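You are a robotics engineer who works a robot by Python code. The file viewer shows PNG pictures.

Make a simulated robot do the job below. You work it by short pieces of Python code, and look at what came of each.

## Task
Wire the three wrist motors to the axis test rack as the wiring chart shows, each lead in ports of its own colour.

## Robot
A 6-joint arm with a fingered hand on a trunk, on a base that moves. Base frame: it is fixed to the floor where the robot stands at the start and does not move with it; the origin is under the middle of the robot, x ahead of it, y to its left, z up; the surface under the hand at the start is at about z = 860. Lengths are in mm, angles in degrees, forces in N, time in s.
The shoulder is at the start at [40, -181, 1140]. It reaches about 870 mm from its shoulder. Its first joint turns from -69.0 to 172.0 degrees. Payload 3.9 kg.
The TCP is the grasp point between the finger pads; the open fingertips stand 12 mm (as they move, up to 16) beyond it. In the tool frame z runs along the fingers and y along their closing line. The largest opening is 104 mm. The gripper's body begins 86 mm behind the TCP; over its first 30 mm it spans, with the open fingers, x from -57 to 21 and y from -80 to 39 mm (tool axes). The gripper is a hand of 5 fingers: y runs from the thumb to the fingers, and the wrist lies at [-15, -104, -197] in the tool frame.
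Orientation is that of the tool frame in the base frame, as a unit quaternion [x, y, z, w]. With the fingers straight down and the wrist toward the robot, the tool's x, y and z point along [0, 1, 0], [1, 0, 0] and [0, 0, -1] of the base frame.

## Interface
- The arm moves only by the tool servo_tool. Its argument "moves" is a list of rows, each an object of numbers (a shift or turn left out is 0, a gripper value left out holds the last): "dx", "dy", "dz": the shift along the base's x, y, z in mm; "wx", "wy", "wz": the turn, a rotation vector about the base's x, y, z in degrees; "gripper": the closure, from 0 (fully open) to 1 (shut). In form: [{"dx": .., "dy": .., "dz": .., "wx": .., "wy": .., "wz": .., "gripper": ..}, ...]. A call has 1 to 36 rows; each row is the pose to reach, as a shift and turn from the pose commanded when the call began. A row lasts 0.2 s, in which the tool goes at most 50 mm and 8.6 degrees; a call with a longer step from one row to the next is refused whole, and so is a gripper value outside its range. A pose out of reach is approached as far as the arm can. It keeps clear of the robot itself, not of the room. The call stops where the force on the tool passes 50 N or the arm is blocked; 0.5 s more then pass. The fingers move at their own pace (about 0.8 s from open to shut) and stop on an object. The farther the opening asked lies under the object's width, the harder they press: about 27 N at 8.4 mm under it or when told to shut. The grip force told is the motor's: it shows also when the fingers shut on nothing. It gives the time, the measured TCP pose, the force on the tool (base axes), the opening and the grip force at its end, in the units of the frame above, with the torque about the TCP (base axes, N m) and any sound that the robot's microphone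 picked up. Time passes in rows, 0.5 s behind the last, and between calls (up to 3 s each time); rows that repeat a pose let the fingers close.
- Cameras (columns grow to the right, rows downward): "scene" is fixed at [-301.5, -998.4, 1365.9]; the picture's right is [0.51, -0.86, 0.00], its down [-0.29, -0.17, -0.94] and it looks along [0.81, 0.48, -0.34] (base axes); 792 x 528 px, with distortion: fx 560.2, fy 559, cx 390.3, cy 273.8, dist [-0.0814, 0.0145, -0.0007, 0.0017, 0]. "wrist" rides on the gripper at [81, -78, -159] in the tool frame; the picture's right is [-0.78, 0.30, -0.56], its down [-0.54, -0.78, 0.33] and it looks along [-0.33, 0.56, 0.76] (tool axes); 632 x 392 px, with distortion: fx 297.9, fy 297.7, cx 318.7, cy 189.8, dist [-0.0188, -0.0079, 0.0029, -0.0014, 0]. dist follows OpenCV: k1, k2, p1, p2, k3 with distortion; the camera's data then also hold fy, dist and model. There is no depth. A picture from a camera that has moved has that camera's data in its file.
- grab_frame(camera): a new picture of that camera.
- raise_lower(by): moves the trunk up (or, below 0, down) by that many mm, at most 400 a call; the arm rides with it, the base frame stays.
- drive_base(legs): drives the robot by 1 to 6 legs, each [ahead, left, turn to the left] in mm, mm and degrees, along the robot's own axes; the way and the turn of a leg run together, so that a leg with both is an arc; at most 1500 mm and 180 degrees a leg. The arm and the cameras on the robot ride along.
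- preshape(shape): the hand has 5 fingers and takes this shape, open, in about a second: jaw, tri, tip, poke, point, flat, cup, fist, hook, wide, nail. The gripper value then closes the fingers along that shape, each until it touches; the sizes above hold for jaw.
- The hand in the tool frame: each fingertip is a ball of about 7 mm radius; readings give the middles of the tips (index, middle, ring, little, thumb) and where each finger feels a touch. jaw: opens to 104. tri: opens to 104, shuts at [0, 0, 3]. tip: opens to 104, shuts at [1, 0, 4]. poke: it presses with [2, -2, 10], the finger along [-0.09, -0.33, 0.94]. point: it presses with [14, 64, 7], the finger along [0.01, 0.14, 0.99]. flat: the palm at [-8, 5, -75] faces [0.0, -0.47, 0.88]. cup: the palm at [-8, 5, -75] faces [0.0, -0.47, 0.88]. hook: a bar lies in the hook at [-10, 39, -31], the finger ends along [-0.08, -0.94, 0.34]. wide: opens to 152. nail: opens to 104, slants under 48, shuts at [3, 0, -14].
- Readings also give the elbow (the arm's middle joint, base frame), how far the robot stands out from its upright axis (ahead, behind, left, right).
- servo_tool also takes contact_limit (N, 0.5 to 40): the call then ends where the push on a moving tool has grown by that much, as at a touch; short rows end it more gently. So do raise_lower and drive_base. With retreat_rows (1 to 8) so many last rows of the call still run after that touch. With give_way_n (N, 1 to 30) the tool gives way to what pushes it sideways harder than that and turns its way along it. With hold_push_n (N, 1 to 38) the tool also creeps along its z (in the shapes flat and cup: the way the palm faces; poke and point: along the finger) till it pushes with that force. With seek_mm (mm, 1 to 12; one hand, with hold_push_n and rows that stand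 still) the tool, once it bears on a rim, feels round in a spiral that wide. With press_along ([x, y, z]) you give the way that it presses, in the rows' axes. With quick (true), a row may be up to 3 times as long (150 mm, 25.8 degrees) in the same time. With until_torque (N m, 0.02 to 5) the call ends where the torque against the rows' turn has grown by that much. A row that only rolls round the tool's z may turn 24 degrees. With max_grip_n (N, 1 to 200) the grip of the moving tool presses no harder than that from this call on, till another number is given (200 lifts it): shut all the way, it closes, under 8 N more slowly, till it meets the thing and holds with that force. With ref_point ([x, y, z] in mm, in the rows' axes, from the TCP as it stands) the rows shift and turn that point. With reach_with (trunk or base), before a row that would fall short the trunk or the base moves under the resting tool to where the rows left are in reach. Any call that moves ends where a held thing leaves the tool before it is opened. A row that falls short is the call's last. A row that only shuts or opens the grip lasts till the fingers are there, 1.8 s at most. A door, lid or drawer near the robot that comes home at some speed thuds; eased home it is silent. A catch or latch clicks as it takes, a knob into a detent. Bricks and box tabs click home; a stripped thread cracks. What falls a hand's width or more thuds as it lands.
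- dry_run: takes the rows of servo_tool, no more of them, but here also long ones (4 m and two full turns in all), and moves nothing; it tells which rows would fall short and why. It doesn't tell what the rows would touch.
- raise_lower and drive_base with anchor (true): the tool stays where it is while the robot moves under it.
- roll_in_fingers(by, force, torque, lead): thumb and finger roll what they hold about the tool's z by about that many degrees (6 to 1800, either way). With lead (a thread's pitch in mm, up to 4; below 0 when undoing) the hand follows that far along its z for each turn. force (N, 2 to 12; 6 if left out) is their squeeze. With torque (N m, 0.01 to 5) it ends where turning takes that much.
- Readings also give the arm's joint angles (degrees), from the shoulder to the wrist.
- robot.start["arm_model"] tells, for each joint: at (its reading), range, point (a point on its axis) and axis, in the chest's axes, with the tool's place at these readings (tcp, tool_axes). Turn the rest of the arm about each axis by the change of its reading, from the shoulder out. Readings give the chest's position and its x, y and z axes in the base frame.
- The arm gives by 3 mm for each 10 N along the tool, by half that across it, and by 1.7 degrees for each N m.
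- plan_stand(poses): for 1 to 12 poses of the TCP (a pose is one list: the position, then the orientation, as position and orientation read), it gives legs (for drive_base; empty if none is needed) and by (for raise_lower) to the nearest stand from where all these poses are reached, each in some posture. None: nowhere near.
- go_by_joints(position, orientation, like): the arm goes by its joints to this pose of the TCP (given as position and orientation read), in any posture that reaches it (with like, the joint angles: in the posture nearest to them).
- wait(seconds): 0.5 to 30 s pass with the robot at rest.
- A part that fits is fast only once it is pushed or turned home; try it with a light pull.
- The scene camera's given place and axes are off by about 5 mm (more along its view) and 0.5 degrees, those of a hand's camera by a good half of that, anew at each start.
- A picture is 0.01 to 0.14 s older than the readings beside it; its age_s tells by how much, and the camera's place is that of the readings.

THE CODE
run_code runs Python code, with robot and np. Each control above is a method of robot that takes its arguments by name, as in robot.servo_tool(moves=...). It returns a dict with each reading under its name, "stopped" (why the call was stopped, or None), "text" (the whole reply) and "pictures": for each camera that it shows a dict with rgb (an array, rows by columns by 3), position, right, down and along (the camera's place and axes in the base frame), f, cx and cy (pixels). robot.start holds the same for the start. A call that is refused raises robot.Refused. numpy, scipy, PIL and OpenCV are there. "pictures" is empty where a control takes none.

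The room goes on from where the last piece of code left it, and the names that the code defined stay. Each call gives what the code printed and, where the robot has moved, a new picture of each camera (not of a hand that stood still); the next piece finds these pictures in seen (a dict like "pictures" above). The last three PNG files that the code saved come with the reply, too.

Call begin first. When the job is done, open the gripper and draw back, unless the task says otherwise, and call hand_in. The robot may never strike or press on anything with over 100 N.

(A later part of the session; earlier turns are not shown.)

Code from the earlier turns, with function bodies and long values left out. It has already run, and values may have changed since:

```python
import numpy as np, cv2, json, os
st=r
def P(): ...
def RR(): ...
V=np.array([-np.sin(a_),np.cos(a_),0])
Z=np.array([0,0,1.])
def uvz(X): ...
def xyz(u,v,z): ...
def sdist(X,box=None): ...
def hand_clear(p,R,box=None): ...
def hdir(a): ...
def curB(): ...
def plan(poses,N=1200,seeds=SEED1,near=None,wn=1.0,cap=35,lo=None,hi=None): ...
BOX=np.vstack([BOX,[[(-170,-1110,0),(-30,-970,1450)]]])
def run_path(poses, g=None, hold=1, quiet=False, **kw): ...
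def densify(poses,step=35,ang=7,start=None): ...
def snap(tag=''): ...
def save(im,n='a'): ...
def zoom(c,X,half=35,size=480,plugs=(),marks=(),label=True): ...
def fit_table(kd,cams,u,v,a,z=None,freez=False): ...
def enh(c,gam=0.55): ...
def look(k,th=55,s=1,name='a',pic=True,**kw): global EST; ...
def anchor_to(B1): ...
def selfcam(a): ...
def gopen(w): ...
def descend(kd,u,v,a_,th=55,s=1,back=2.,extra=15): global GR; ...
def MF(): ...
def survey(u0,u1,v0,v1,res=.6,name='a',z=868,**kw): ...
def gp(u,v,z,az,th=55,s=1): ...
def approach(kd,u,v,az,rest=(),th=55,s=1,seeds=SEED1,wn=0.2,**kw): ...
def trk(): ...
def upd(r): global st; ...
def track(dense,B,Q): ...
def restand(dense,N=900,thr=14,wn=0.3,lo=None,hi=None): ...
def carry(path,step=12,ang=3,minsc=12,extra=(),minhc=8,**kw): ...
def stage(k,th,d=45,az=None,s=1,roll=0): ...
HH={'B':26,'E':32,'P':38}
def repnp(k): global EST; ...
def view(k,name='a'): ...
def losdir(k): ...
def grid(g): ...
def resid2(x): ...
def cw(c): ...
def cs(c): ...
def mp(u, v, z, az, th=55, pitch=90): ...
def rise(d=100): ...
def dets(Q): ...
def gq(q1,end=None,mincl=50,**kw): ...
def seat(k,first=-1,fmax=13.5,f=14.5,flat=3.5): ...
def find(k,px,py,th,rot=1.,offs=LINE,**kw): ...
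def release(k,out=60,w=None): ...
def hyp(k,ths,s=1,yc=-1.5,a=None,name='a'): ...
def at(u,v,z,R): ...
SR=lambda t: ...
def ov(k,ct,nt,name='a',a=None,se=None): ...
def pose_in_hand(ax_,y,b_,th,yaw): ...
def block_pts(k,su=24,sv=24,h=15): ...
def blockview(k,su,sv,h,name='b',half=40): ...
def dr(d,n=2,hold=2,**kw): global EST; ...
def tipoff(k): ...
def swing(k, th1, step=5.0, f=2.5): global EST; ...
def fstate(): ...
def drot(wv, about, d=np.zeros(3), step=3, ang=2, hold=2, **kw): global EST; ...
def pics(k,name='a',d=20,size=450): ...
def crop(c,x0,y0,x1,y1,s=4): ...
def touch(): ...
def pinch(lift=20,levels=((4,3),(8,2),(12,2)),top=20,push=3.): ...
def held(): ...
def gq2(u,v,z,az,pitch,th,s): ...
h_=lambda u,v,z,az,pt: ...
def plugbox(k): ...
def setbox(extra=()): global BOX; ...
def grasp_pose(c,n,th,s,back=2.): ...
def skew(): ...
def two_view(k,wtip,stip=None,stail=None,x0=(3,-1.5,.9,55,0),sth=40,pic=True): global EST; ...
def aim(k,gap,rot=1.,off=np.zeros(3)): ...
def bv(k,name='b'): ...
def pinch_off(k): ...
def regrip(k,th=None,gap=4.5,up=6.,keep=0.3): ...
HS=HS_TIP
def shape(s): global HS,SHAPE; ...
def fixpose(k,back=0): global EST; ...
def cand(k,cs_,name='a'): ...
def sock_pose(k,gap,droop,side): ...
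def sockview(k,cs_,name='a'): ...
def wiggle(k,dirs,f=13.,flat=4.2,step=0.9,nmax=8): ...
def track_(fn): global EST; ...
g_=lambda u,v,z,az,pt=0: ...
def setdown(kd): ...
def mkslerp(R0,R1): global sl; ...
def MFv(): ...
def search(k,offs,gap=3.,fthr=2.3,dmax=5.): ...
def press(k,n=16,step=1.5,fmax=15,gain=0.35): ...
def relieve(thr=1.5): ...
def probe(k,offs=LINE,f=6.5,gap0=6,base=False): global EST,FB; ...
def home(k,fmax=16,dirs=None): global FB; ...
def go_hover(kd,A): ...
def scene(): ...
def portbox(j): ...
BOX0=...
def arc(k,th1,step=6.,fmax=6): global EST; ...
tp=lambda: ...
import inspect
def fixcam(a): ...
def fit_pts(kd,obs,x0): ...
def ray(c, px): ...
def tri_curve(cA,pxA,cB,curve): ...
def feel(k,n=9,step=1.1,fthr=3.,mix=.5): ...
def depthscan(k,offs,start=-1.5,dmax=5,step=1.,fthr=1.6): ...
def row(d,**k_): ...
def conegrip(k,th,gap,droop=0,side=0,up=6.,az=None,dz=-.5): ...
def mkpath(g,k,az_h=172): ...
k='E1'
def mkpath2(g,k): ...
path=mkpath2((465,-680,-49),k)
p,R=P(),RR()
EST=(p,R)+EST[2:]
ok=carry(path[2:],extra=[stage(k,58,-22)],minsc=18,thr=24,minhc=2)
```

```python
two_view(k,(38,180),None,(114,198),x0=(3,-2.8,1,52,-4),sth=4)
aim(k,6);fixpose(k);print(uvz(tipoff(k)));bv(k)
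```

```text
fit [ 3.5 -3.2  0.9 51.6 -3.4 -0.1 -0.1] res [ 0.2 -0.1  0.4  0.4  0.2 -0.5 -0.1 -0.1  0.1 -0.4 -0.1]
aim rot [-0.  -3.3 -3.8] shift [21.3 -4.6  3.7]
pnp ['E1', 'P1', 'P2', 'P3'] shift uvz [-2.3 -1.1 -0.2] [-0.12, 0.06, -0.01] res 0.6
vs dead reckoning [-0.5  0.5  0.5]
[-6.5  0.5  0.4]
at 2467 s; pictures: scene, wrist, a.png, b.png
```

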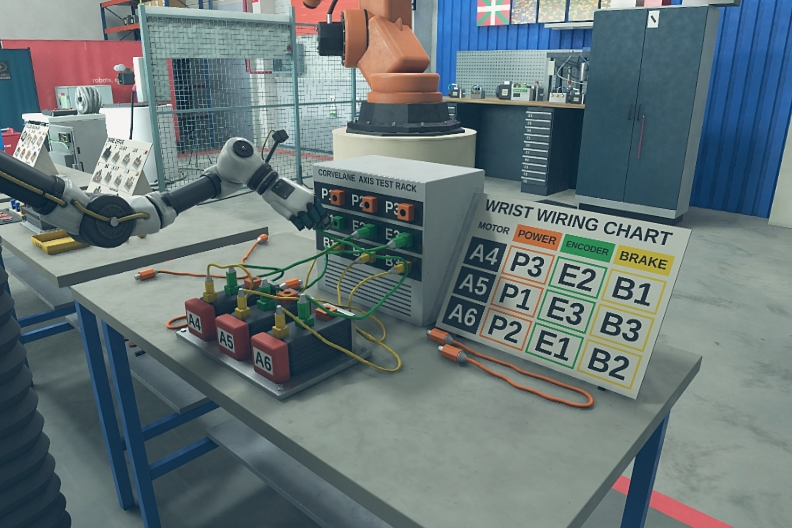

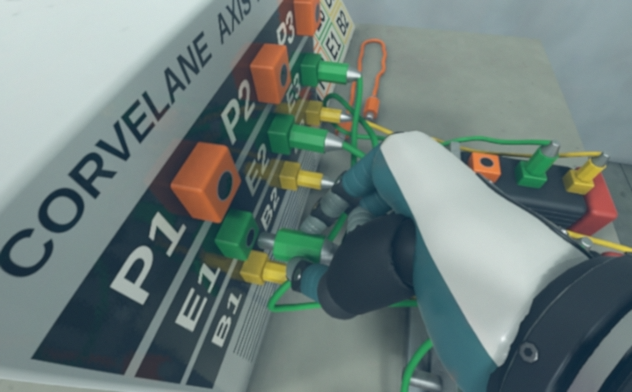

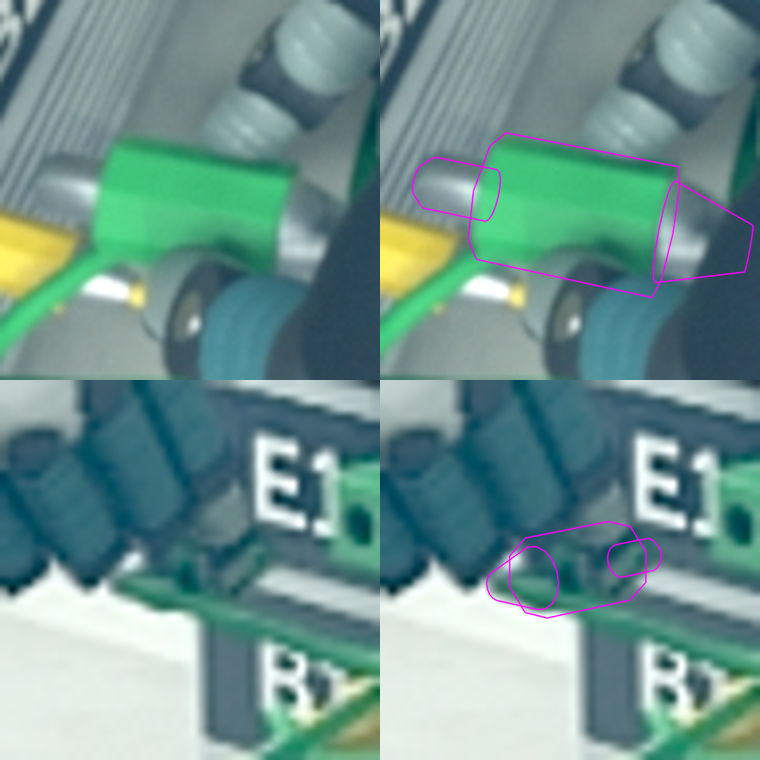

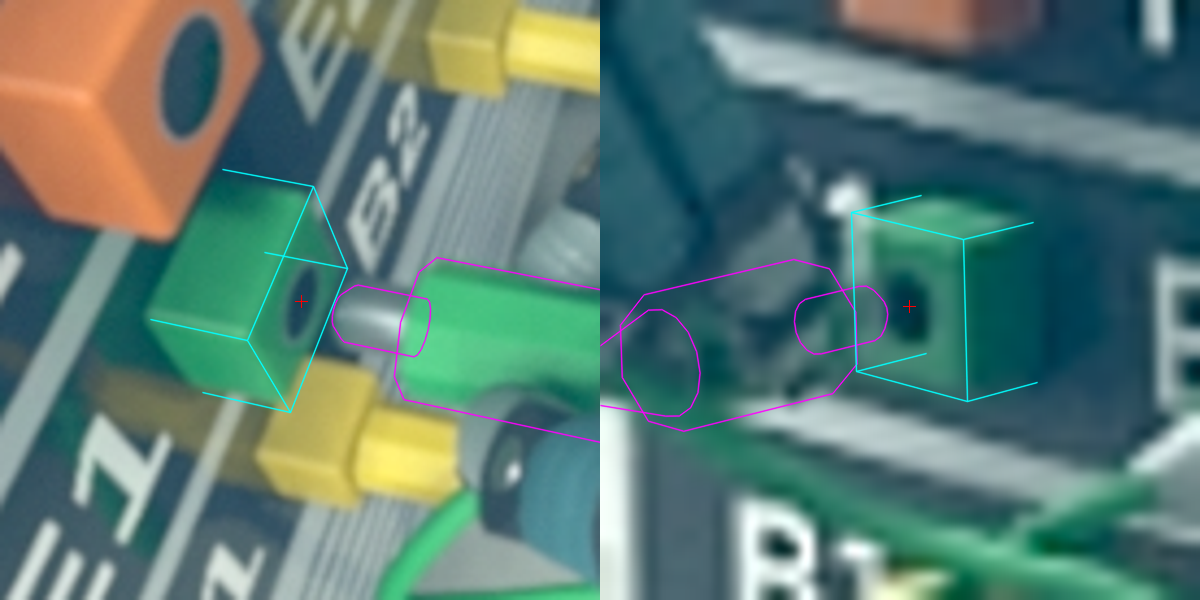

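```python
dr(xyz(.5,-.5,-.4),1,hold=0);print(probe(k,[(0,0),(-1.8,0),(1.8,0),(-3.6,0),(3.6,0)]))
```

```text
off (0, 0) [0.6, 0.1, 0.9, 2.0] lat [ 0.   0.4 -0.1]
True
0.8:3.4(0.4,0.1) 0.8:4.8(0.3,0.6) 3.0:3.8(0.5,-0.0) 3.1:5.8(0.4,0.1) 3.5:6.6(0.3,-0.1)
['touch: [[0.6, 8.0, 4.0], -, -, -, [0.6, -11.0, 1.7]]']
True
at 2477 s; pictures: scene, wrist, b.png
```

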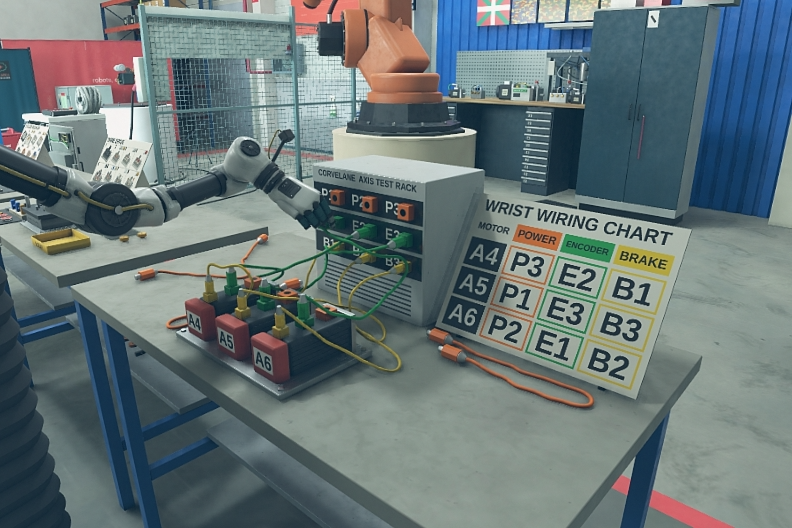

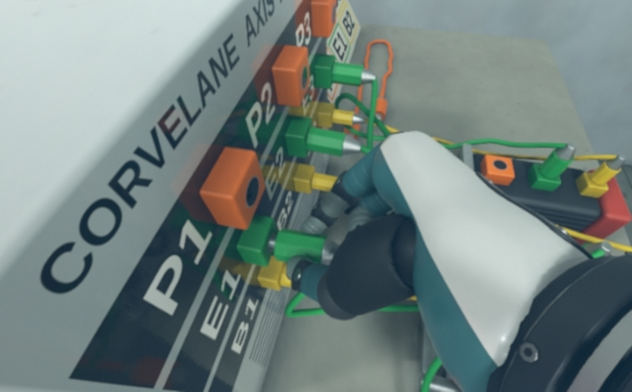

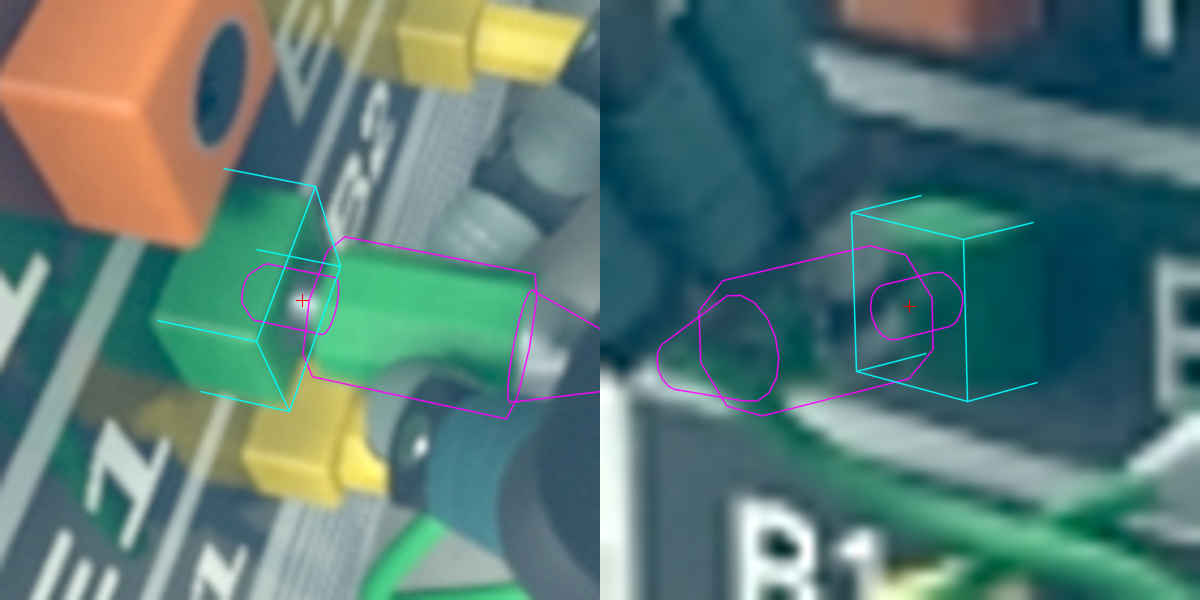

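```python
regrip(k,th=55,gap=4.8,up=5.5,keep=.8);print(touch())
```

```text
pinch rel port [-24.6   0.3   0.8]
[-0.2  0.1  0.1] []
clear (np.float64(33.46959168628192), 4)
[-0.1 -0.2 -0.2] None
4 12.0 3.1 [-0.7 -0.6  0.1] [ 1.5 25.1  2.9] [ 0.2 -0.1  2.6]
8 9.2 4.5 [-2.1 -0.7  0. ] [ 1.3 23.9  0.6] [ 0.4 -0.8  3.3]
['touch: [[3.4, 7.4, 6.7], -, -, -, [-0.3, -6.9, 5.8]]']
at 2485 s; pictures: scene, wrist, a.png
```

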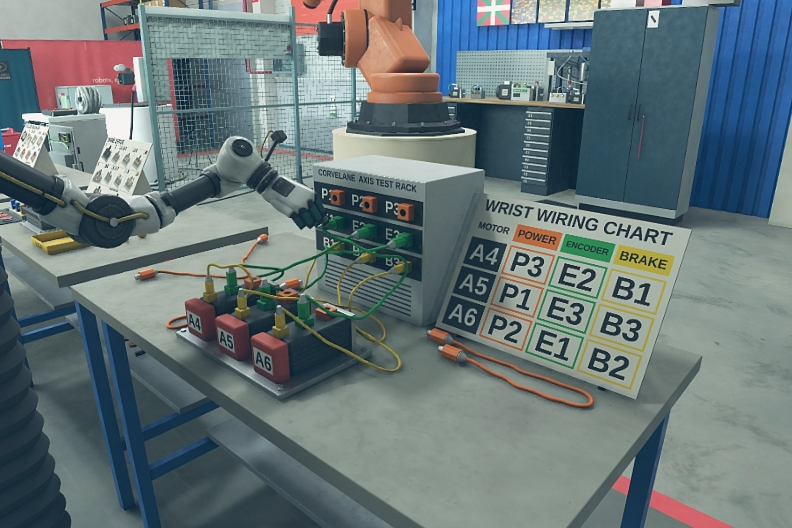

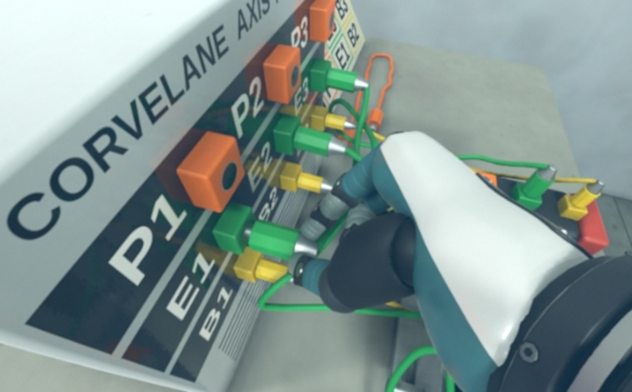

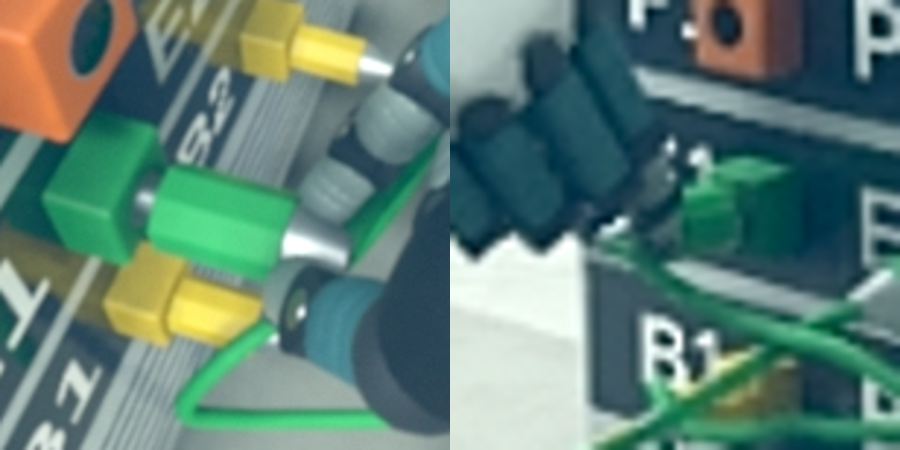

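```python
def reseat(d,w=22):
    upd(robot.servo_tool(moves=[{'gripper':gopen(w)}]*2));dr(d,1,hold=1)
    for f,n in((4,4),(8,2)):
        upd(robot.servo_tool(moves=[{'gripper':1}]*n,max_grip_n=f));print(f,st['grip_width'],st['grasp_force'],MF(),*skew(),touch())
reseat(-1.5*Z)
ok=home(k,dirs=[Z,V,-V,-Z]);print(ok)
```

```text
4 12.3 3.6 [-1.1 -0.7 -0.1] [ 1.  24.7  2.3] [ 0.6 -1.   3.2] ['touch: [[2.9, 7.1, 6.9], -, -, -, [0.4, -8.8, 5.7]]']
8 9.0 5.0 [-2.7 -1.4  0.3] [ 0.6 25.1  1.8] [ 0.8 -1.1  3.4] ['touch: [[3.1, 7.5, 7.0], -, -, -, [0.1, -7.6, 5.7]]']
[-3.5 -1.1  0.1] [ 0.7 24.4  1.1] [ 0.8 -0.8  3.8]
0.6:5.3(-1.5,-0.3) 0.7:6.4(-1.5,-0.2) 1.5:7.8(-1.7,-0.0) 2.1:9.7(-1.8,0.1) 1.6:11.3(-1.5,0.7) 2.1:13.5(-1.4,0.5) 7.9:10.8(-1.1,0.6) ['heard: snap']
[ 1.7 24.3  1.5] [-0.4 -0.8  3.8] ['touch: [[2.5, 7.7, 6.8], -, -, -, [1.3, -9.4, 6.0]]']
[0.3 0.2 0.1] []
p [612.2, -256.9, 1100.3] F [-0.23, 0.25, 0.18] T [-0.01, -0.03, 0.03] w 36.7 gf 0.0 q [42.0, 7.1, 0.0, 72.5, -38.7, -86.6, 102.2] 
True
at 2504 s; pictures: scene, wrist, a.png
```

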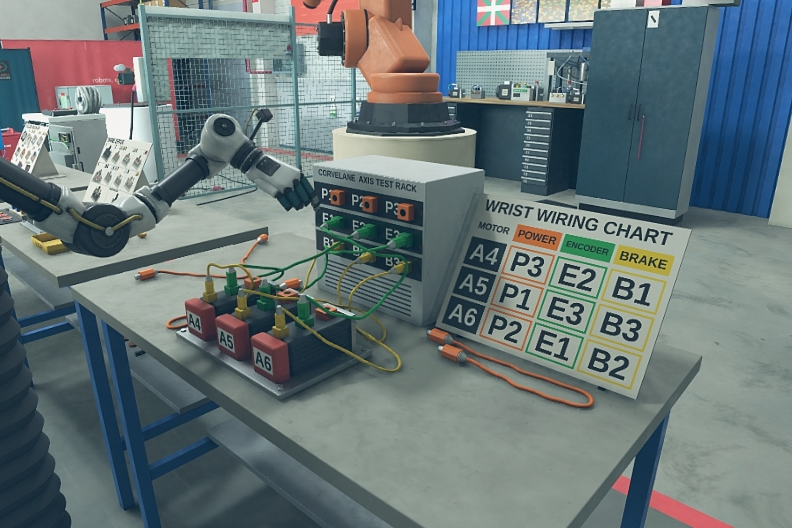

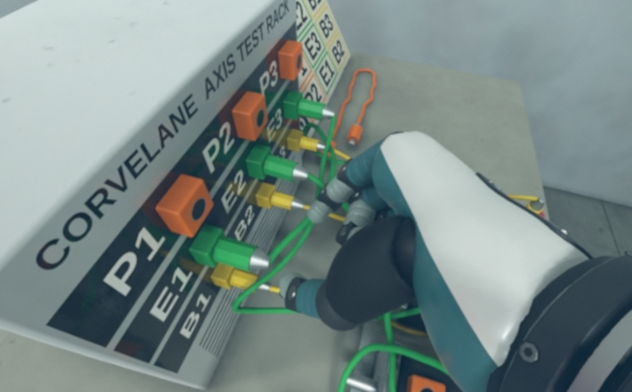

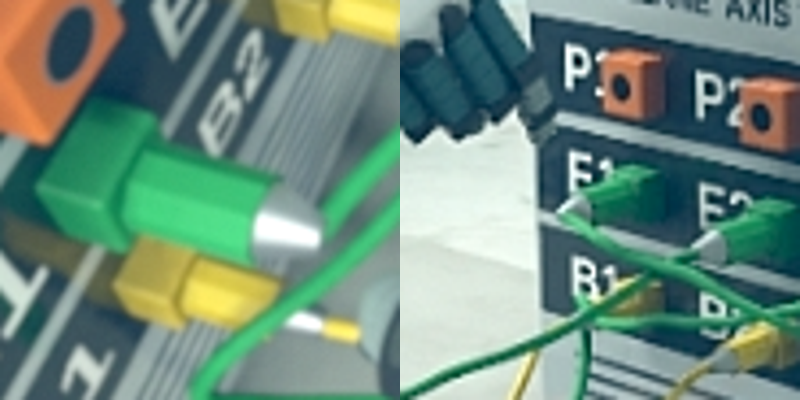

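```python
rise(120)
sv1=survey(380,780,-420,100,res=.55,name='a',z=960)
print(curB())
```

```text
path score 19.1 endq [ 54.4   7.8   0.   73.4 -38.2 -95.9  92.6] hand clear [73.  0.]
survey [-98.3 536.4 -12.2 193.5  74.9   3.7   0.   41.  -35.4 -99.   92.5] [ 474.5   31.2 1232.7] 1.0
repose clear 88 ['D', 'J', 'H']
  q err 0.9
p [472.4, -62.1, 1232.8] F [-0.04, 0.17, -0.02] T [0.02, -0.01, 0.02] w 36.7 gf 0.0 q [74.6, 3.2, 0.0, 42.6, -36.1, -100.1, 92.0] 
base [-93.  536.1 -12.2 192.1]
[-93.  536.1 -12.2 192.1]
at 2514 s; pictures: scene, wrist, a.png
```

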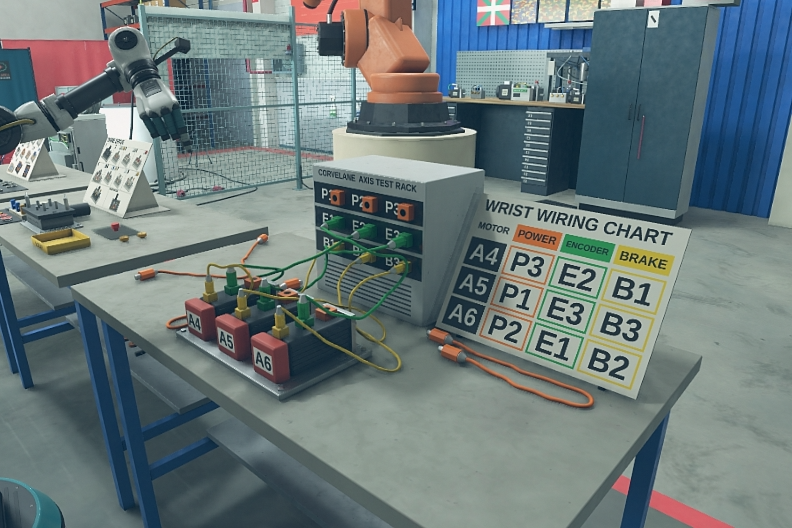

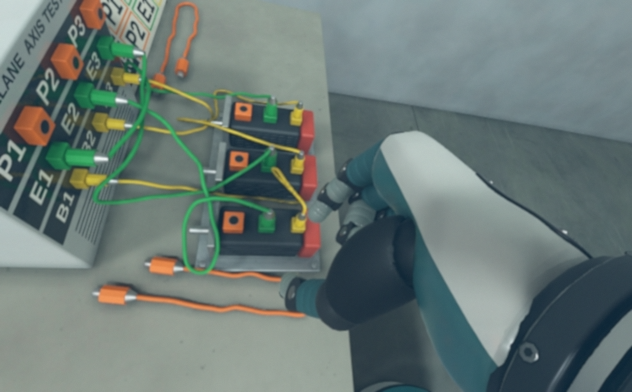

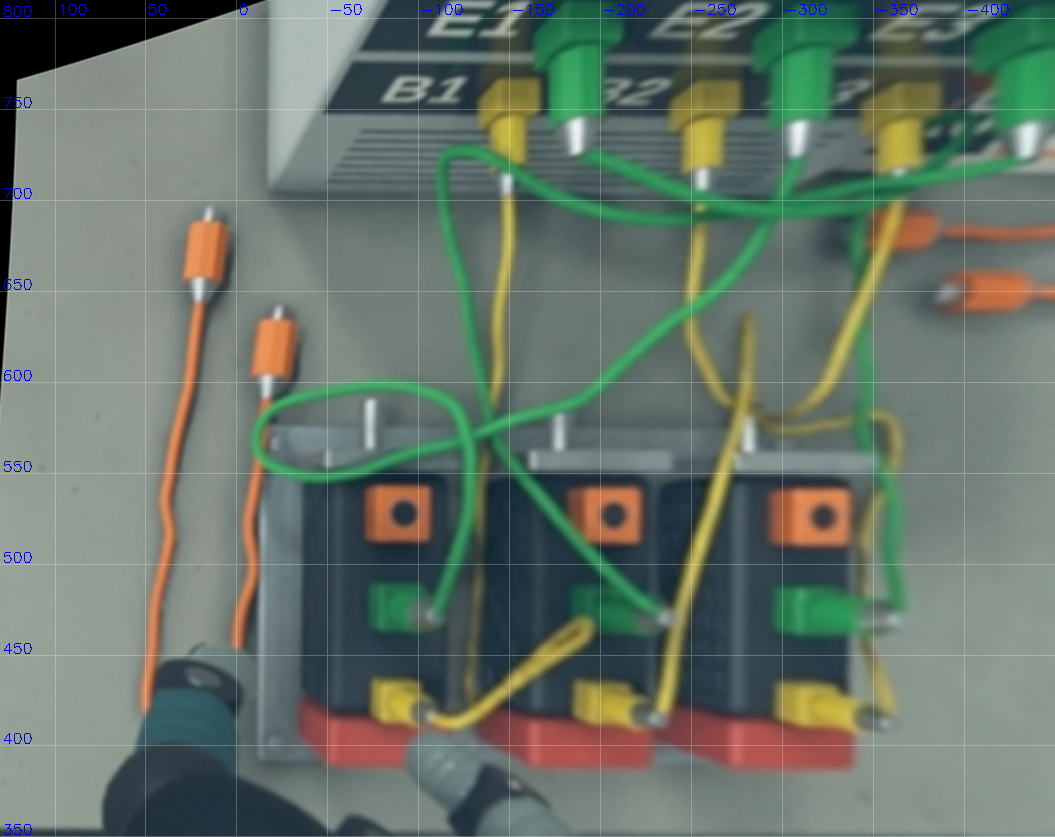

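```python
setbox()
for j in('A4P','A5P','A6P'):
    for th in(42,52):
        print(j,th,' '.join('%d:%d/%d'%(az,hand_clear(*stage(j,th,-11,az))[0],hand_clear(*stage(j,th,8,az))[0]) for az in range(60,330,15)))
print(HS.round(0))
c=selfcam(sv1);se=scene()
for g in((703,0,0),(640,-43,0)):
    x,_=fit_table('P',[c],*g);print(x)
for g in((903,390,35),(482,342,180),(719,-442,90),(678,-504,90)):
    x,_=fit_table('P',[se],*g);print(x)
```

```text
A4P 42 60:16/20 75:8/13 90:1/8 105:-1/7 120:-1/7 135:0/8 150:6/12 165:13/19 180:17/24 195:7/16 210:2/10 225:0/6 240:-1/5 255:-1/6 270:3/8 285:0/4 300:-6/-1 315:-11/-7
A4P 52 60:18/21 75:10/13 90:1/7 105:-2/4 120:-3/4 135:-1/4 150:0/8 165:9/15 180:11/22 195:2/13 210:-4/6 225:-4/3 240:-2/2 255:-1/3 270:4/7 285:3/0 300:-10/-14 315:-28/-25
A5P 42 60:16/20 75:8/13 90:1/8 105:-1/7 120:-1/7 135:0/8 150:6/12 165:13/19 180:17/24 195:7/16 210:2/10 225:0/6 240:-1/5 255:-1/6 270:3/8 285:3/7 300:-21/-10 315:-6/3
A5P 52 60:18/21 75:10/13 90:1/7 105:-2/4 120:-3/4 135:-1/4 150:0/8 165:9/15 180:11/22 195:2/13 210:-4/6 225:-4/3 240:-2/2 255:-1/3 270:4/7 285:10/7 300:-9/-28 315:-27/-24
A6P 42 60:16/20 75:8/13 90:1/8 105:-1/7 120:-1/7 135:0/8 150:6/12 165:13/19 180:17/24 195:7/16 210:2/10 225:0/6 240:-1/5 255:-1/6 270:3/8 285:11/15 300:7/16 315:-5/4
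A6P 52 60:18/21 75:0/13 90:1/7 105:-2/4 120:-3/4 135:-1/4 150:0/8 165:9/15 180:11/22 195:2/13 210:-4/6 225:-4/3 240:-2/2 255:-1/3 270:4/7 285:13/15 300:8/8 315:-27/-24
[[   0.  -30.  -17.   10.]
 [   0.  -40.  -45.   12.]
 [   0.  -45.  -65.   17.]
 [   0.  -48.  -90.   19.]
 [   3.   30.  -17.    9.]
 [   8.   35.  -45.    9.]
 [  12.   30.  -70.   10.]
 [  12.   30.  -90.   11.]
 [  -9.   30.  -34.    9.]
 [  -9.    5.  -34.    9.]
 [ -27.   30.  -36.    9.]
 [ -27.    5.  -36.    9.]
 [ -46.   28.  -47.    9.]
 [ -42.    5.  -45.    9.]
 [ -48.   28.  -85.   10.]
 [ -48.    0. -105.   12.]
 [ -44.  -30. -120.   14.]
 [ -40.  -55. -135.   18.]
 [   5.    0. -110.   16.]
 [   2.  -35. -125.   20.]
 [ -15.  -65. -145.   40.]
 [ -15. -104. -197.   48.]
 [  86.  -85. -168.   25.]]
[701.4   5.   -6.8 873.1]
[638.7 -39.5  -7.7 873.1]
[889.7 389.1  39.2 873.1]
[487.9 349.8 198.6 873.1]
[ 714.6 -444.5   80.5  873.1]
[ 676.3 -501.8   83.6  873.1]
at 2514 s; pictures: none, as the robot has not moved
```

```python
se=scene()
save(np.hstack([zoom(enh(se,.8),xyz(560,-80,980),170,760),zoom(enh(c,.8),xyz(560,-80,980),170,760)]),'a')
print(np.array(BOX0))
for nm,g in(('o3',(701,5,-7)),('o4',(639,-40,-8)),('o1',(715,-444,80)),('o2',(676,-502,84))):
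    for th in(50,60,75):
        print(nm,th,' '.join('%d:%s'%(da,np.round(hand_clear(*gp(g[0],g[1],873,g[2]+da,th),box=BOX[1:] if BOX0[0][1][2]<865 else None)).astype(int)) for da in(-30,-15,0,15)))
```

```text
[[[  310.   -852.    800. ]
  [ 1020.    457.    863. ]]

 [[  320.    555.    800. ]
  [ 1025.   1800.    863. ]]

 [[  369.   -378.5   863. ]
  [  594.    -30.5   873. ]]

 [[  742.   -377.5   863. ]
  [  944.    -41.5  1171. ]]

 [[  382.   -131.5   863. ]
  [  567.    -51.5   948. ]]

 [[  409.   -108.5   863. ]
  [  544.    -74.5   960. ]]

 [[  382.   -245.5   863. ]
  [  567.   -165.5   948. ]]

 [[  409.   -222.5   863. ]
  [  544.   -188.5   960. ]]

 [[  382.   -359.5   863. ]
  [  567.   -279.5   948. ]]

 [[  409.   -336.5   863. ]
  [  544.   -302.5   960. ]]

 [[  762.   -823.5   863. ]
  [ 1004.   -388.5   897. ]]

 [[  779.   -823.5   863. ]
  [ 1004.   -388.5   931. ]]

 [[  796.   -823.5   863. ]
  [ 1004.   -388.5   965. ]]

 [[  813.   -823.5   863. ]
  [ 1004.   -388.5   999. ]]

 [[  830.   -823.5   863. ]
  [ 1004.   -388.5  1033. ]]

 [[  847.   -823.5   863. ]
  [ 1004.   -388.5  1067. ]]

 [[  864.   -823.5   863. ]
  [ 1004.   -388.5  1101. ]]

 [[  881.   -823.5   863. ]
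  [ 1004.   -388.5  1135. ]]

 [[ -170.  -1110.      0. ]
  [  -30.   -970.   1450. ]]

 [[  726.1  -145.6   977.7]
  [  745.   -121.6  1005.7]]

 [[  725.1  -245.5   977.7]
  [  745.   -221.5  1005.7]]

 [[  724.2  -345.4   977.7]
  [  745.   -321.4  1005.7]]

 [[  726.1  -147.6  1033.5]
  [  745.   -119.6  1065.5]]

 [[  725.1  -247.5  1033.5]
  [  745.   -219.5  1065.5]]

 [[  724.2  -347.4  1033.5]
  [  745.   -319.4  1065.5]]

 [[  726.1  -151.6  1087.3]
  [  745.   -115.6  1127.3]]

 [[  725.1  -251.5  1087.3]
  [  745.   -215.5  1127.3]]

 [[  724.2  -351.4  1087.3]
  [  745.   -315.4  1127.3]]]
o3 50 -30:[57 12] -15:[40 12] 0:[31 12] 15:[31 14]
o3 60 -30:[59 12] -15:[44 12] 0:[37 12] 15:[39  4]
o3 75 -30:[57  4] -15:[50  4] 0:[42  4] 15:[34  5]
o4 50 -30:[ 4 10] -15:[ 0 12] 0:[-13  14] 15:[-28  14]
o4 60 -30:[12 10] -15:[ 2 12] 0:[-14  14] 15:[-21  14]
o4 75 -30:[18 10] -15:[ 2 12] 0:[-11  14] 15:[-4 14]
o1 50 -30:[23  4] -15:[16  4] 0:[10  4] 15:[ 4 10]
o1 60 -30:[20  4] -15:[14  4] 0:[10  4] 15:[ 4 10]
o1 75 -30:[-8 22] -15:[12  4] 0:[9 4] 15:[ 7 10]
o2 50 -30:[60  4] -15:[53  4] 0:[48  5] 15:[35 14]
o2 60 -30:[58  4] -15:[52  4] 0:[48  4] 15:[39 12]
o2 75 -30:[55  4] -15:[50  4] 0:[48  4] 15:[42 12]
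at 2514 s; pictures: a.png
```

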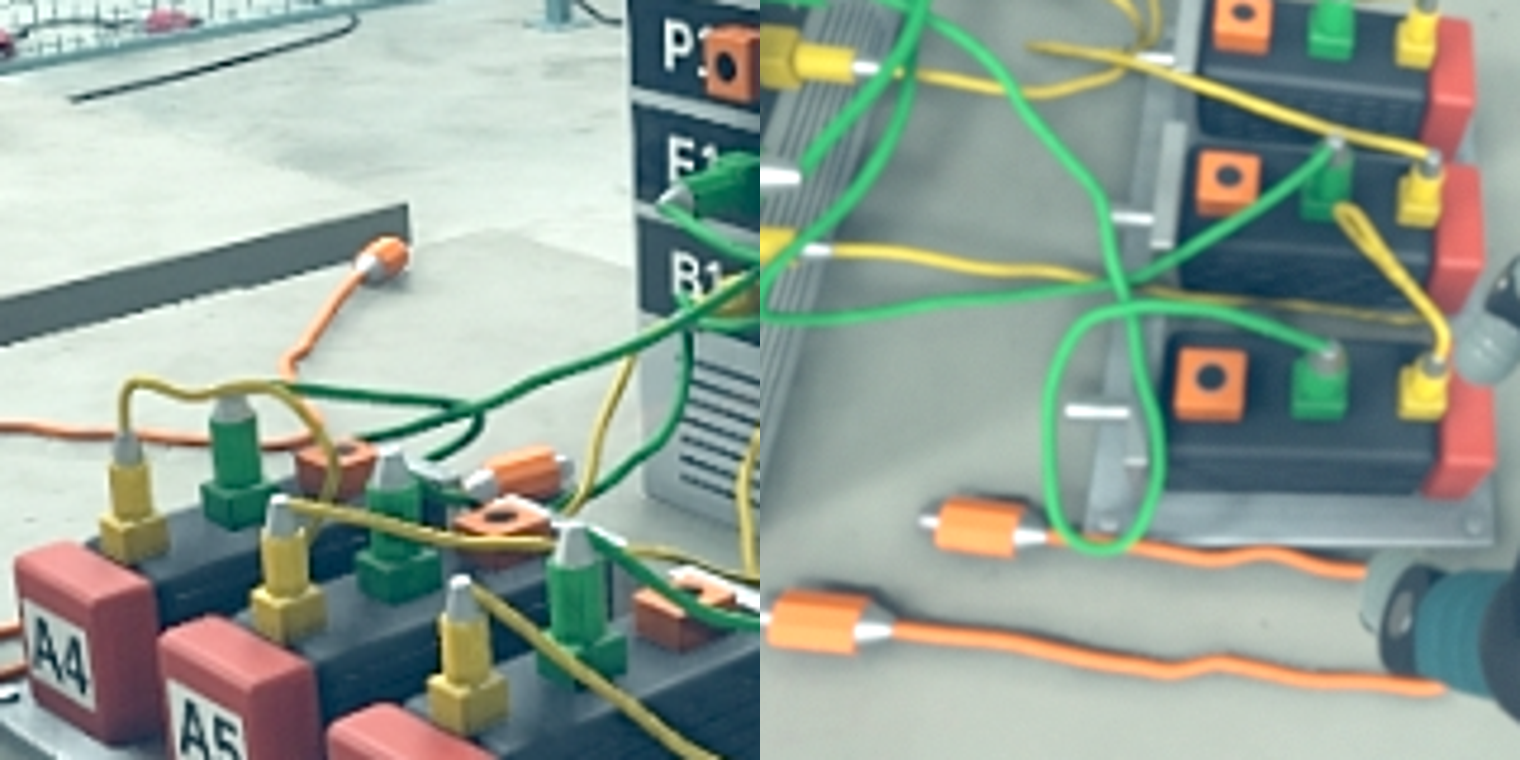

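```python
k='A6P';g=(715,-444,76)
mkslerp(gp(0,0,0,70,50)[1],mp(0,0,0,180,50)[1])
def mkpath3(g,k,az_h=178):
    return [gp(g[0]-35,g[1]-25,930,g[2],50),gp(620,-490,1040,70,50),at(570,-450,1110,SR(.35)),at(535,-380,1120,SR(.8)),at(525,-330,1100,SR(1)),stage(k,50,35,az_h)]
path=mkpath3(g,k);print([int(hand_clear(*x)[0]) for x in path])
A=approach('P',*g,rest=path[:2],th=50,s=1,N=3000)
for i in range(1,len(path)-1): print(i,end=' ');plan(path[i:i+2],N=800,wn=.1)
plan(path[3:]+[stage(k,52,-22,178)],N=1500,wn=.1);plan([gp(715,-444,873,76,50)]+path+[stage(k,52,-22,178)],N=2500,wn=.1);print(HH)
```

```text
[65, 156, 149, 138, 101, 39]
hand clear [10. 12.]
stand [   0.8 -192.7    7.1   93.1] score 41.2 q0 [ 48.8  25.7   0.   73.3  43.1 -73.7  30. ] q1 [ 26.7  45.2   0.  102.4  52.9 -70.6  51.8]
1 stand [-200.  -510.9   42.   195. ] score 54.6 q0 [ 31.2  35.3   0.   69.9  21.3 -52.7  66.2] q1 [ 28.8  34.4   0.   89.4  19.3 -60.3  27.8]
2 stand [-193.  -224.2   19.2  195. ] score 49.8 q0 [ 40.3  37.2   0.   73.   49.7 -59.1  -7.1] q1 [ 34.   33.4   0.   90.2  52.9 -65.2 -57.9]
3 stand [-193.  -139.9   19.8  195. ] score 49.9 q0 [ 30.   47.8   0.   85.8  69.6 -59.6 -63.5] q1 [ 27.8  41.7   0.   91.3  64.9 -63.7 -86.2]
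4 stand [-147.9  -56.9   13.7  189.1] score 50.6 q0 [ 25.1  48.2   0.   92.9  76.5 -63.7 -91.4] q1 [ 20.4  42.4   0.   89.9  71.8 -58.1 -95.5]
stand [-135.4  -60.5   10.8  195. ] score 48.0 q0 [ 30.7  47.5   0.   86.4  76.9 -64.1 -70.6] q1 [  19.2   34.2    0.    84.8   69.9  -55.  -106.1]
stand [-118.4 -689.4   61.3  120.4] score 32.7 q0 [ 38.6  32.6   0.   40.9  10.  -32.8  74.3] q1 [ 29.    9.7   0.   87.3 -10.1 -57.4 -44.1]
{'B': 26, 'E': 32, 'P': 38}
at 2514 s; pictures: none, as the robot has not moved
```

```python
A2=approach('P',*g,rest=path+[stage(k,52,-22,178)],th=50,s=1,N=3000,lo=[-200,-520,-40,-60])
if A2[2]>26: A=A2
go_hover('P',A)
a=snap();c=selfcam(a);x,(cc,n)=fit_table('P',[c],715,-444,80);print(x)
save(np.hstack([zoom(enh(c,.8),cc,60,480),zoom(enh(c,.8),cc,60,480,[('P',cc,n)])]),'a')
```

```text
hand clear [10. 12.]
stand [ -69.2 -731.    68.9  183.9] score 31.1 q0 [ 20.1  44.3   0.   73.8  11.5 -54.   93.5] q1 [ 21.5   9.6   0.   82.5 -20.4 -50.  -31.2]
repose clear 37 ['J', 'H', 'D', 'J']
repose clear 44 ['J', 'H', 'D', 'J']
repose clear 58 ['J', 'H', 'D', 'J']
  q err 1.1
  q err 0.5
p [580.7, -569.3, 1105.2] F [-0.76, 0.14, -0.14] T [-0.02, -0.01, 0.03] w 36.6 gf 0.0 q [10.9, 55.9, 0.0, 94.1, 17.8, -66.8, 104.4] 
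base [ -68.2 -717.6   69.5  192.1]
path score 39.3 endq [ 12.7  38.    0.   63.6   2.1 -38.  100.9] hand clear [44.  4.]
[ 714.  -444.9   89.3  873.1]
at 2537 s; pictures: scene, wrist, a.png
```

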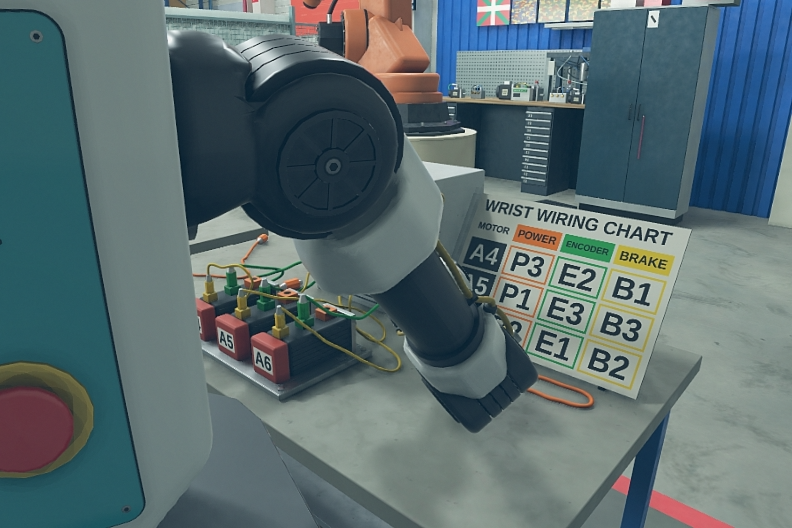

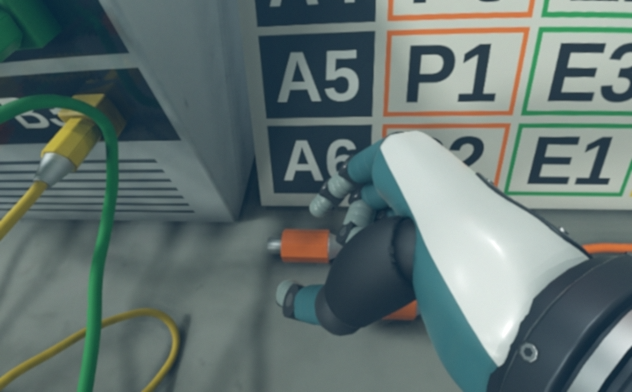

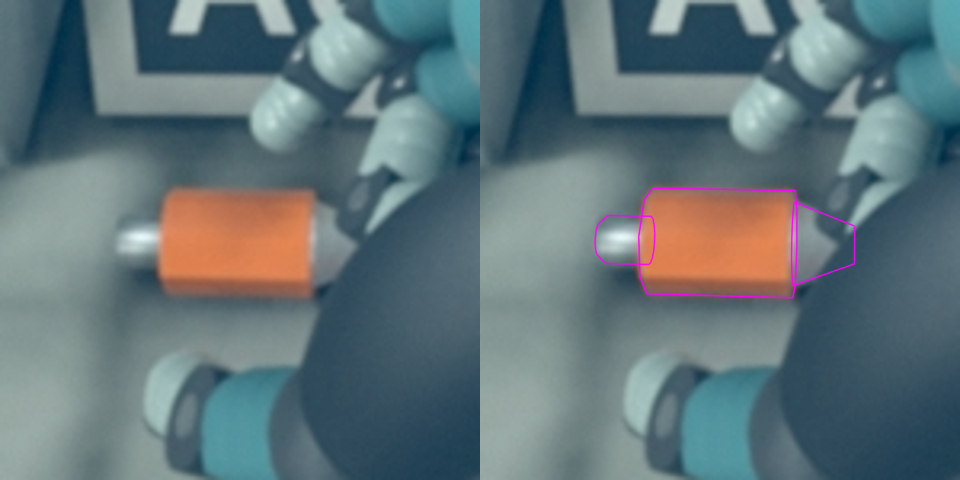

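```python
def onplane(c,px,z): v=ray(c,np.array(px,float));return c['position']+v*(z-c['position'][2])/v[2]
print([uvz(onplane(c,px,861)) for px in((261,207),(305,207),(600,211),(235,221))])
print(c['position'],uvz(c['position']))
for az in(89,84,80):
    p,R=grasp_pose(cc,hdir(az),50,1,2);W_=p+HS[:,:3]@R.T;d=sdist(W_,BOX[1:])-HS[:,3];print(az,[(int(i),int(d[i]),uvz(W_[i]).round(0).tolist()) for i in np.argsort(d)[:4]])
print(np.array(st['fingertips']),st['grip_width'])
```

```text
[array([ 758.5, -397.8,  861. ]), array([ 758.5, -439.4,  861. ]), array([ 755., -698.,  861.]), array([ 743.2, -376.1,  861. ])]
[ 504.1 -584.8 1090.4] [ 608.1 -475.7 1090.4]
89 [(4, 7, [745.0, -459.0, 889.0]), (8, 8, [745.0, -479.0, 894.0]), (10, 8, [744.0, -494.0, 884.0]), (5, 11, [751.0, -473.0, 914.0])]
84 [(4, 9, [744.0, -462.0, 889.0]), (8, 11, [742.0, -482.0, 894.0]), (5, 12, [748.0, -476.0, 914.0]), (10, 13, [740.0, -497.0, 884.0])]
80 [(4, 10, [743.0, -464.0, 889.0]), (8, 13, [739.0, -483.0, 894.0]), (5, 14, [746.0, -479.0, 914.0]), (10, 16, [736.0, -498.0, 884.0])]
[[  0.4  31.6   3.8]
 [ -7.6  -3.3 -46.6]
 [-25.5  -7.3 -55.9]
 [-36.   -8.3 -61.9]
 [ -0.2 -31.    3.4]] 45.6
at 2537 s; pictures: none, as the robot has not moved
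```

```python
src=inspect.getsource(pinch).replace("top=20,push=3.):","top=20,push=3.,up=2.):").replace("rel(2*Z,1);kw={}","rel(up*Z,1);kw={}")
import linecache
def redef(src,name):
    fn='<redef %s>'%name;linecache.cache[fn]=(len(src),None,src.splitlines(True),fn);exec(compile(src,fn,'exec'),globals())
redef(src,'pinch')
descend('P',714,-445,89,th=50,s=1,back=3.,extra=12);print(MF(),touch())
```

```text
plug [ 714.1 -444.9   89.2  873.1]
plug [ 715.4 -444.9   88.9  873.1]
[0.2 0.2 0. ] []
at 2541 s; pictures: scene, wrist, a.png
```

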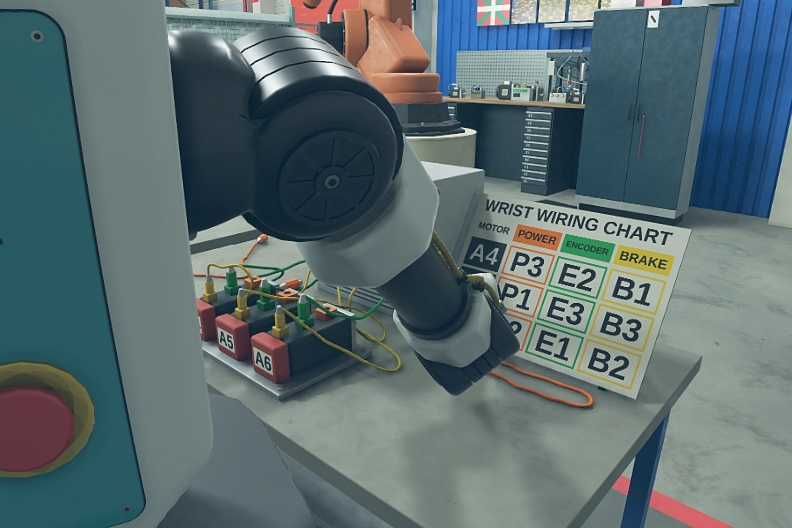

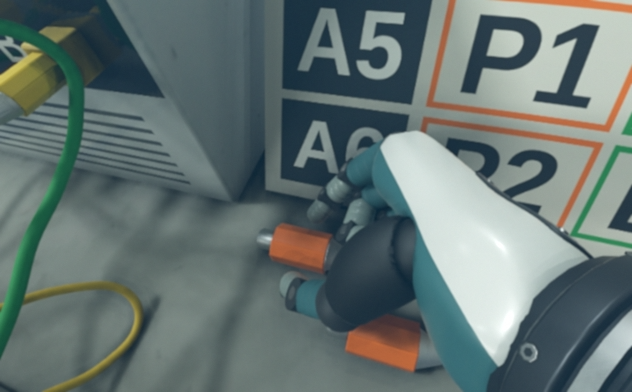

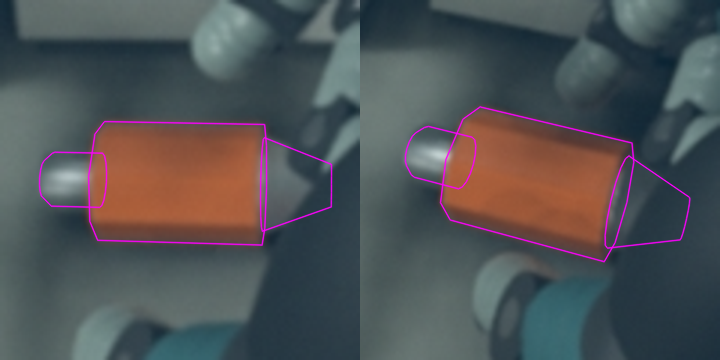

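```python
pinch(top=14,push=0,up=3.5)
```

```text
touch z [868.5 903.1 871.7] ['touch: [[-4.6, 26.1, 11.6], -, -, -, -]'] [0.0, 0.8, 2.5]
4 18.4 3.9 875.3 [ 1.5 35.8  0.5] [ 0.4 -2.6  3.8]
8 18.3 8.0 875.1 [ 1.  34.9  1.3] [ 0.2 -3.   4.2]
12 18.2 12.0 875.2 [-0.8 33.1  0.6] [ 0.  -2.6  3.3]
13.0 18.3 13.2 878.8 [-0.8 33.1  0.6] [ 0.  -2.6  3.3]
14 18.3 14.2 878.8 [ 1.2 33.3  1.7] [ 1.  -2.6  3.8]
[ 2.8 32.7  1.3] [ 2.1 -2.5  3.8]
p [614.4, -579.2, 897.5] F [0.29, 0.16, -0.02] T [-0.05, 0.0, -0.02] w 18.1 gf 13.9 q [19.2, 40.5, 0.0, 53.6, 28.7, -30.1, 68.1] 
   > touch: [[2.9, 9.7, 4.1], -, -, -, [0.8, -13.8, 2.9]]
in hand [ 4.1 -2.9  1.  50.1 -3.5]
['touch: [[2.0, 11.0, 3.7], -, -, -, [1.3, -13.3, 3.5]]'] 17.5 14.0
at 2556 s; pictures: scene, wrist, a.png
```

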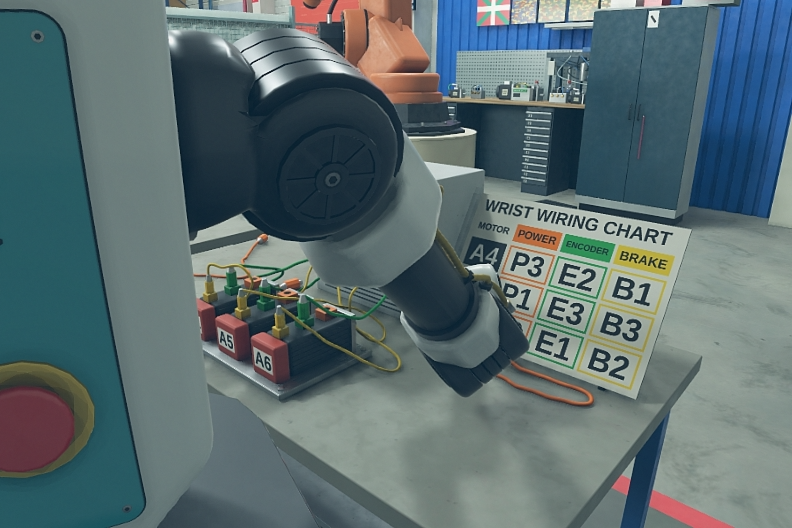

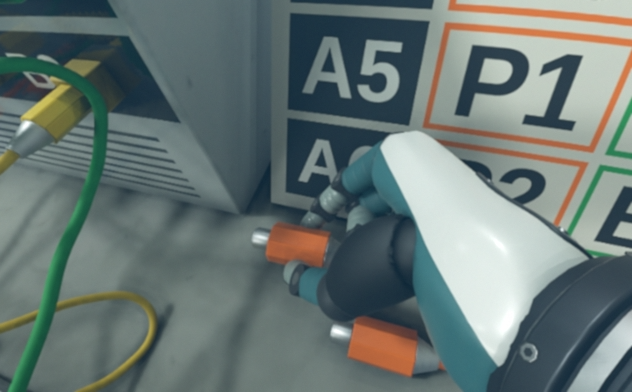

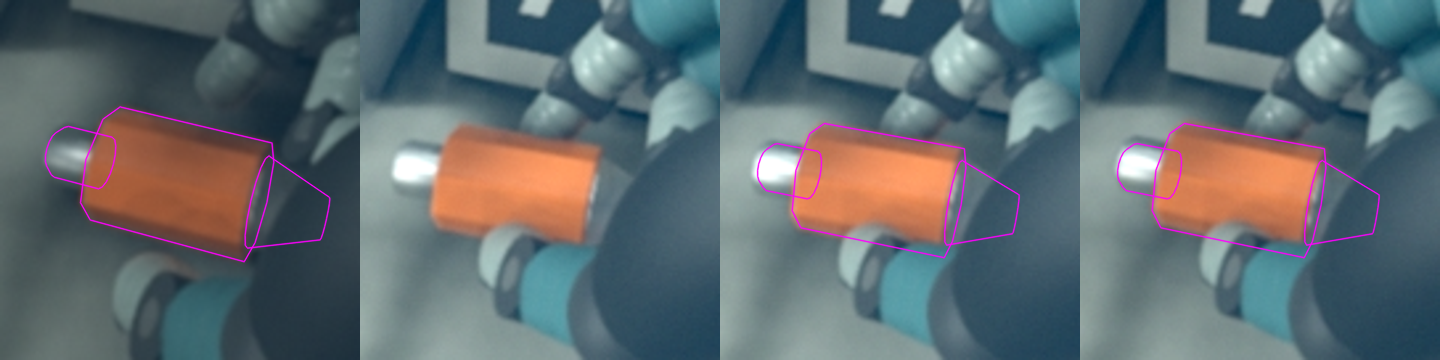

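```python
path=mkpath3((715,-445,85),k)
run_path(densify([path[0]],12,3),hold=1)
dense=densify(path[1:]+[stage(k,52,-22,178)],40,8)
B1=restand(dense,thr=24,lo=[-200,-330,-40,-60],wn=.1)
anchor_to(B1);print(touch())
```

```text
p [575.2, -596.3, 934.3] F [-0.4, 0.2, -0.3] T [-0.01, -0.01, -0.01] w 17.5 gf 13.8 q [1.9, 46.3, 0.0, 76.0, 15.2, -36.7, 95.6] 
   > touch: [[2.3, 10.7, 3.4], -, -, -, [0.8, -12.8, 2.3]]
restand [-139.4 -330.    28.8   91.1] covers 26 / 26 score 26.6
anchor score 19.3 1 ((3,), (2,), (0, 1)) [ 52.4  37.6   0.   42.9  55.6 -56.5  12.8]
base [-139.2 -331.9   28.2   88.2] drift [-1.3 -3.7 -1.7] q [48.8, 38.1, 0.0, 49.3, 54.5, -56.7, 17.3] w 17.4
['touch: [[3.0, 10.9, 4.6], -, -, -, [2.1, -13.0, 3.1]]']
at 2575 s; pictures: scene, wrist
```

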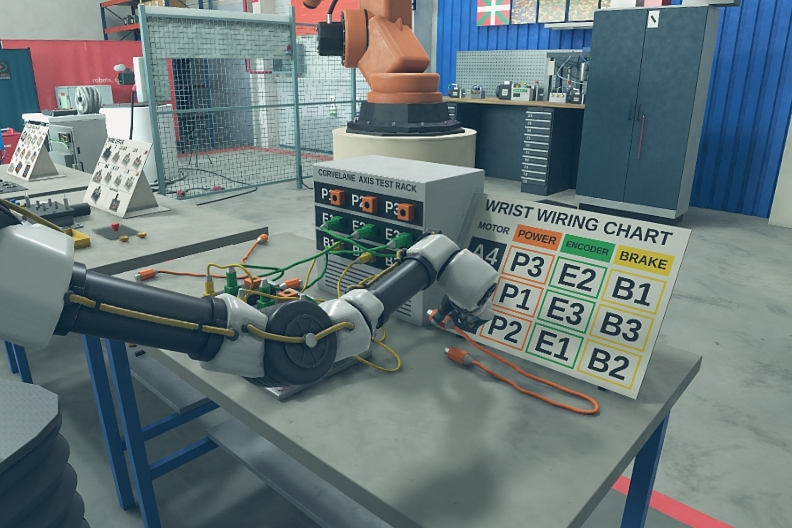

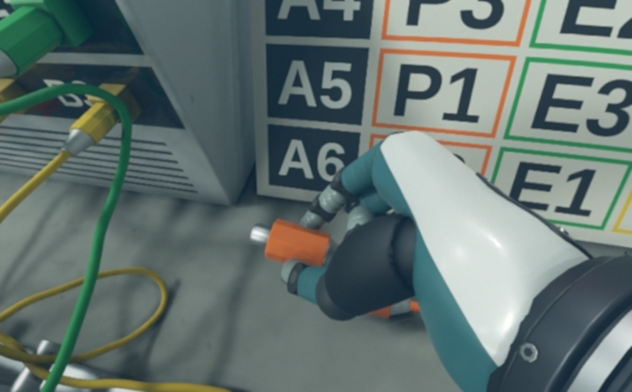

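```python
ok=carry(path[1:],extra=[stage(k,52,-22,178)],minsc=18,thr=24,minhc=2);print(ok,touch(),st['grip_width'],MF())
look(k,th=55,pic=False);hyp(k,(50,62,74),yc=None)
```

```text
p [449.0, -416.5, 1031.4] F [-0.27, -0.04, -0.07] T [0.04, 0.05, 0.02] w 17.3 gf 13.5 q [26.5, 21.6, 0.0, 116.3, 30.2, -78.9, -63.1] 
   > touch: [[0.2, 9.8, 3.8], -, -, -, [-0.8, -13.7, 2.9]]
True ['touch: [[0.2, 9.8, 3.8], -, -, -, [-0.8, -13.7, 2.9]]'] 17.3 [-0.3 -0.1 -0.1]
pnp ['A4P', 'A5P', 'A6P', 'P3'] shift uvz [0.2 1.4 1.2] [0.07, -0.04, 0.25] res 0.2
fit [-2.5 -6.   1.  55.3 30.5] tip-port uvz [-2.3 14.3 45.9] axis err [-29.5  -3.7   0. ]
50 [-3.4 -7.   1.  50.2 32.8]
62 [-1.1 -4.6  1.  62.3 27. ]
74 [ 0.7 -3.3  1.1 74.3 22.5]
at 2591 s; pictures: scene, wrist, a.png
```

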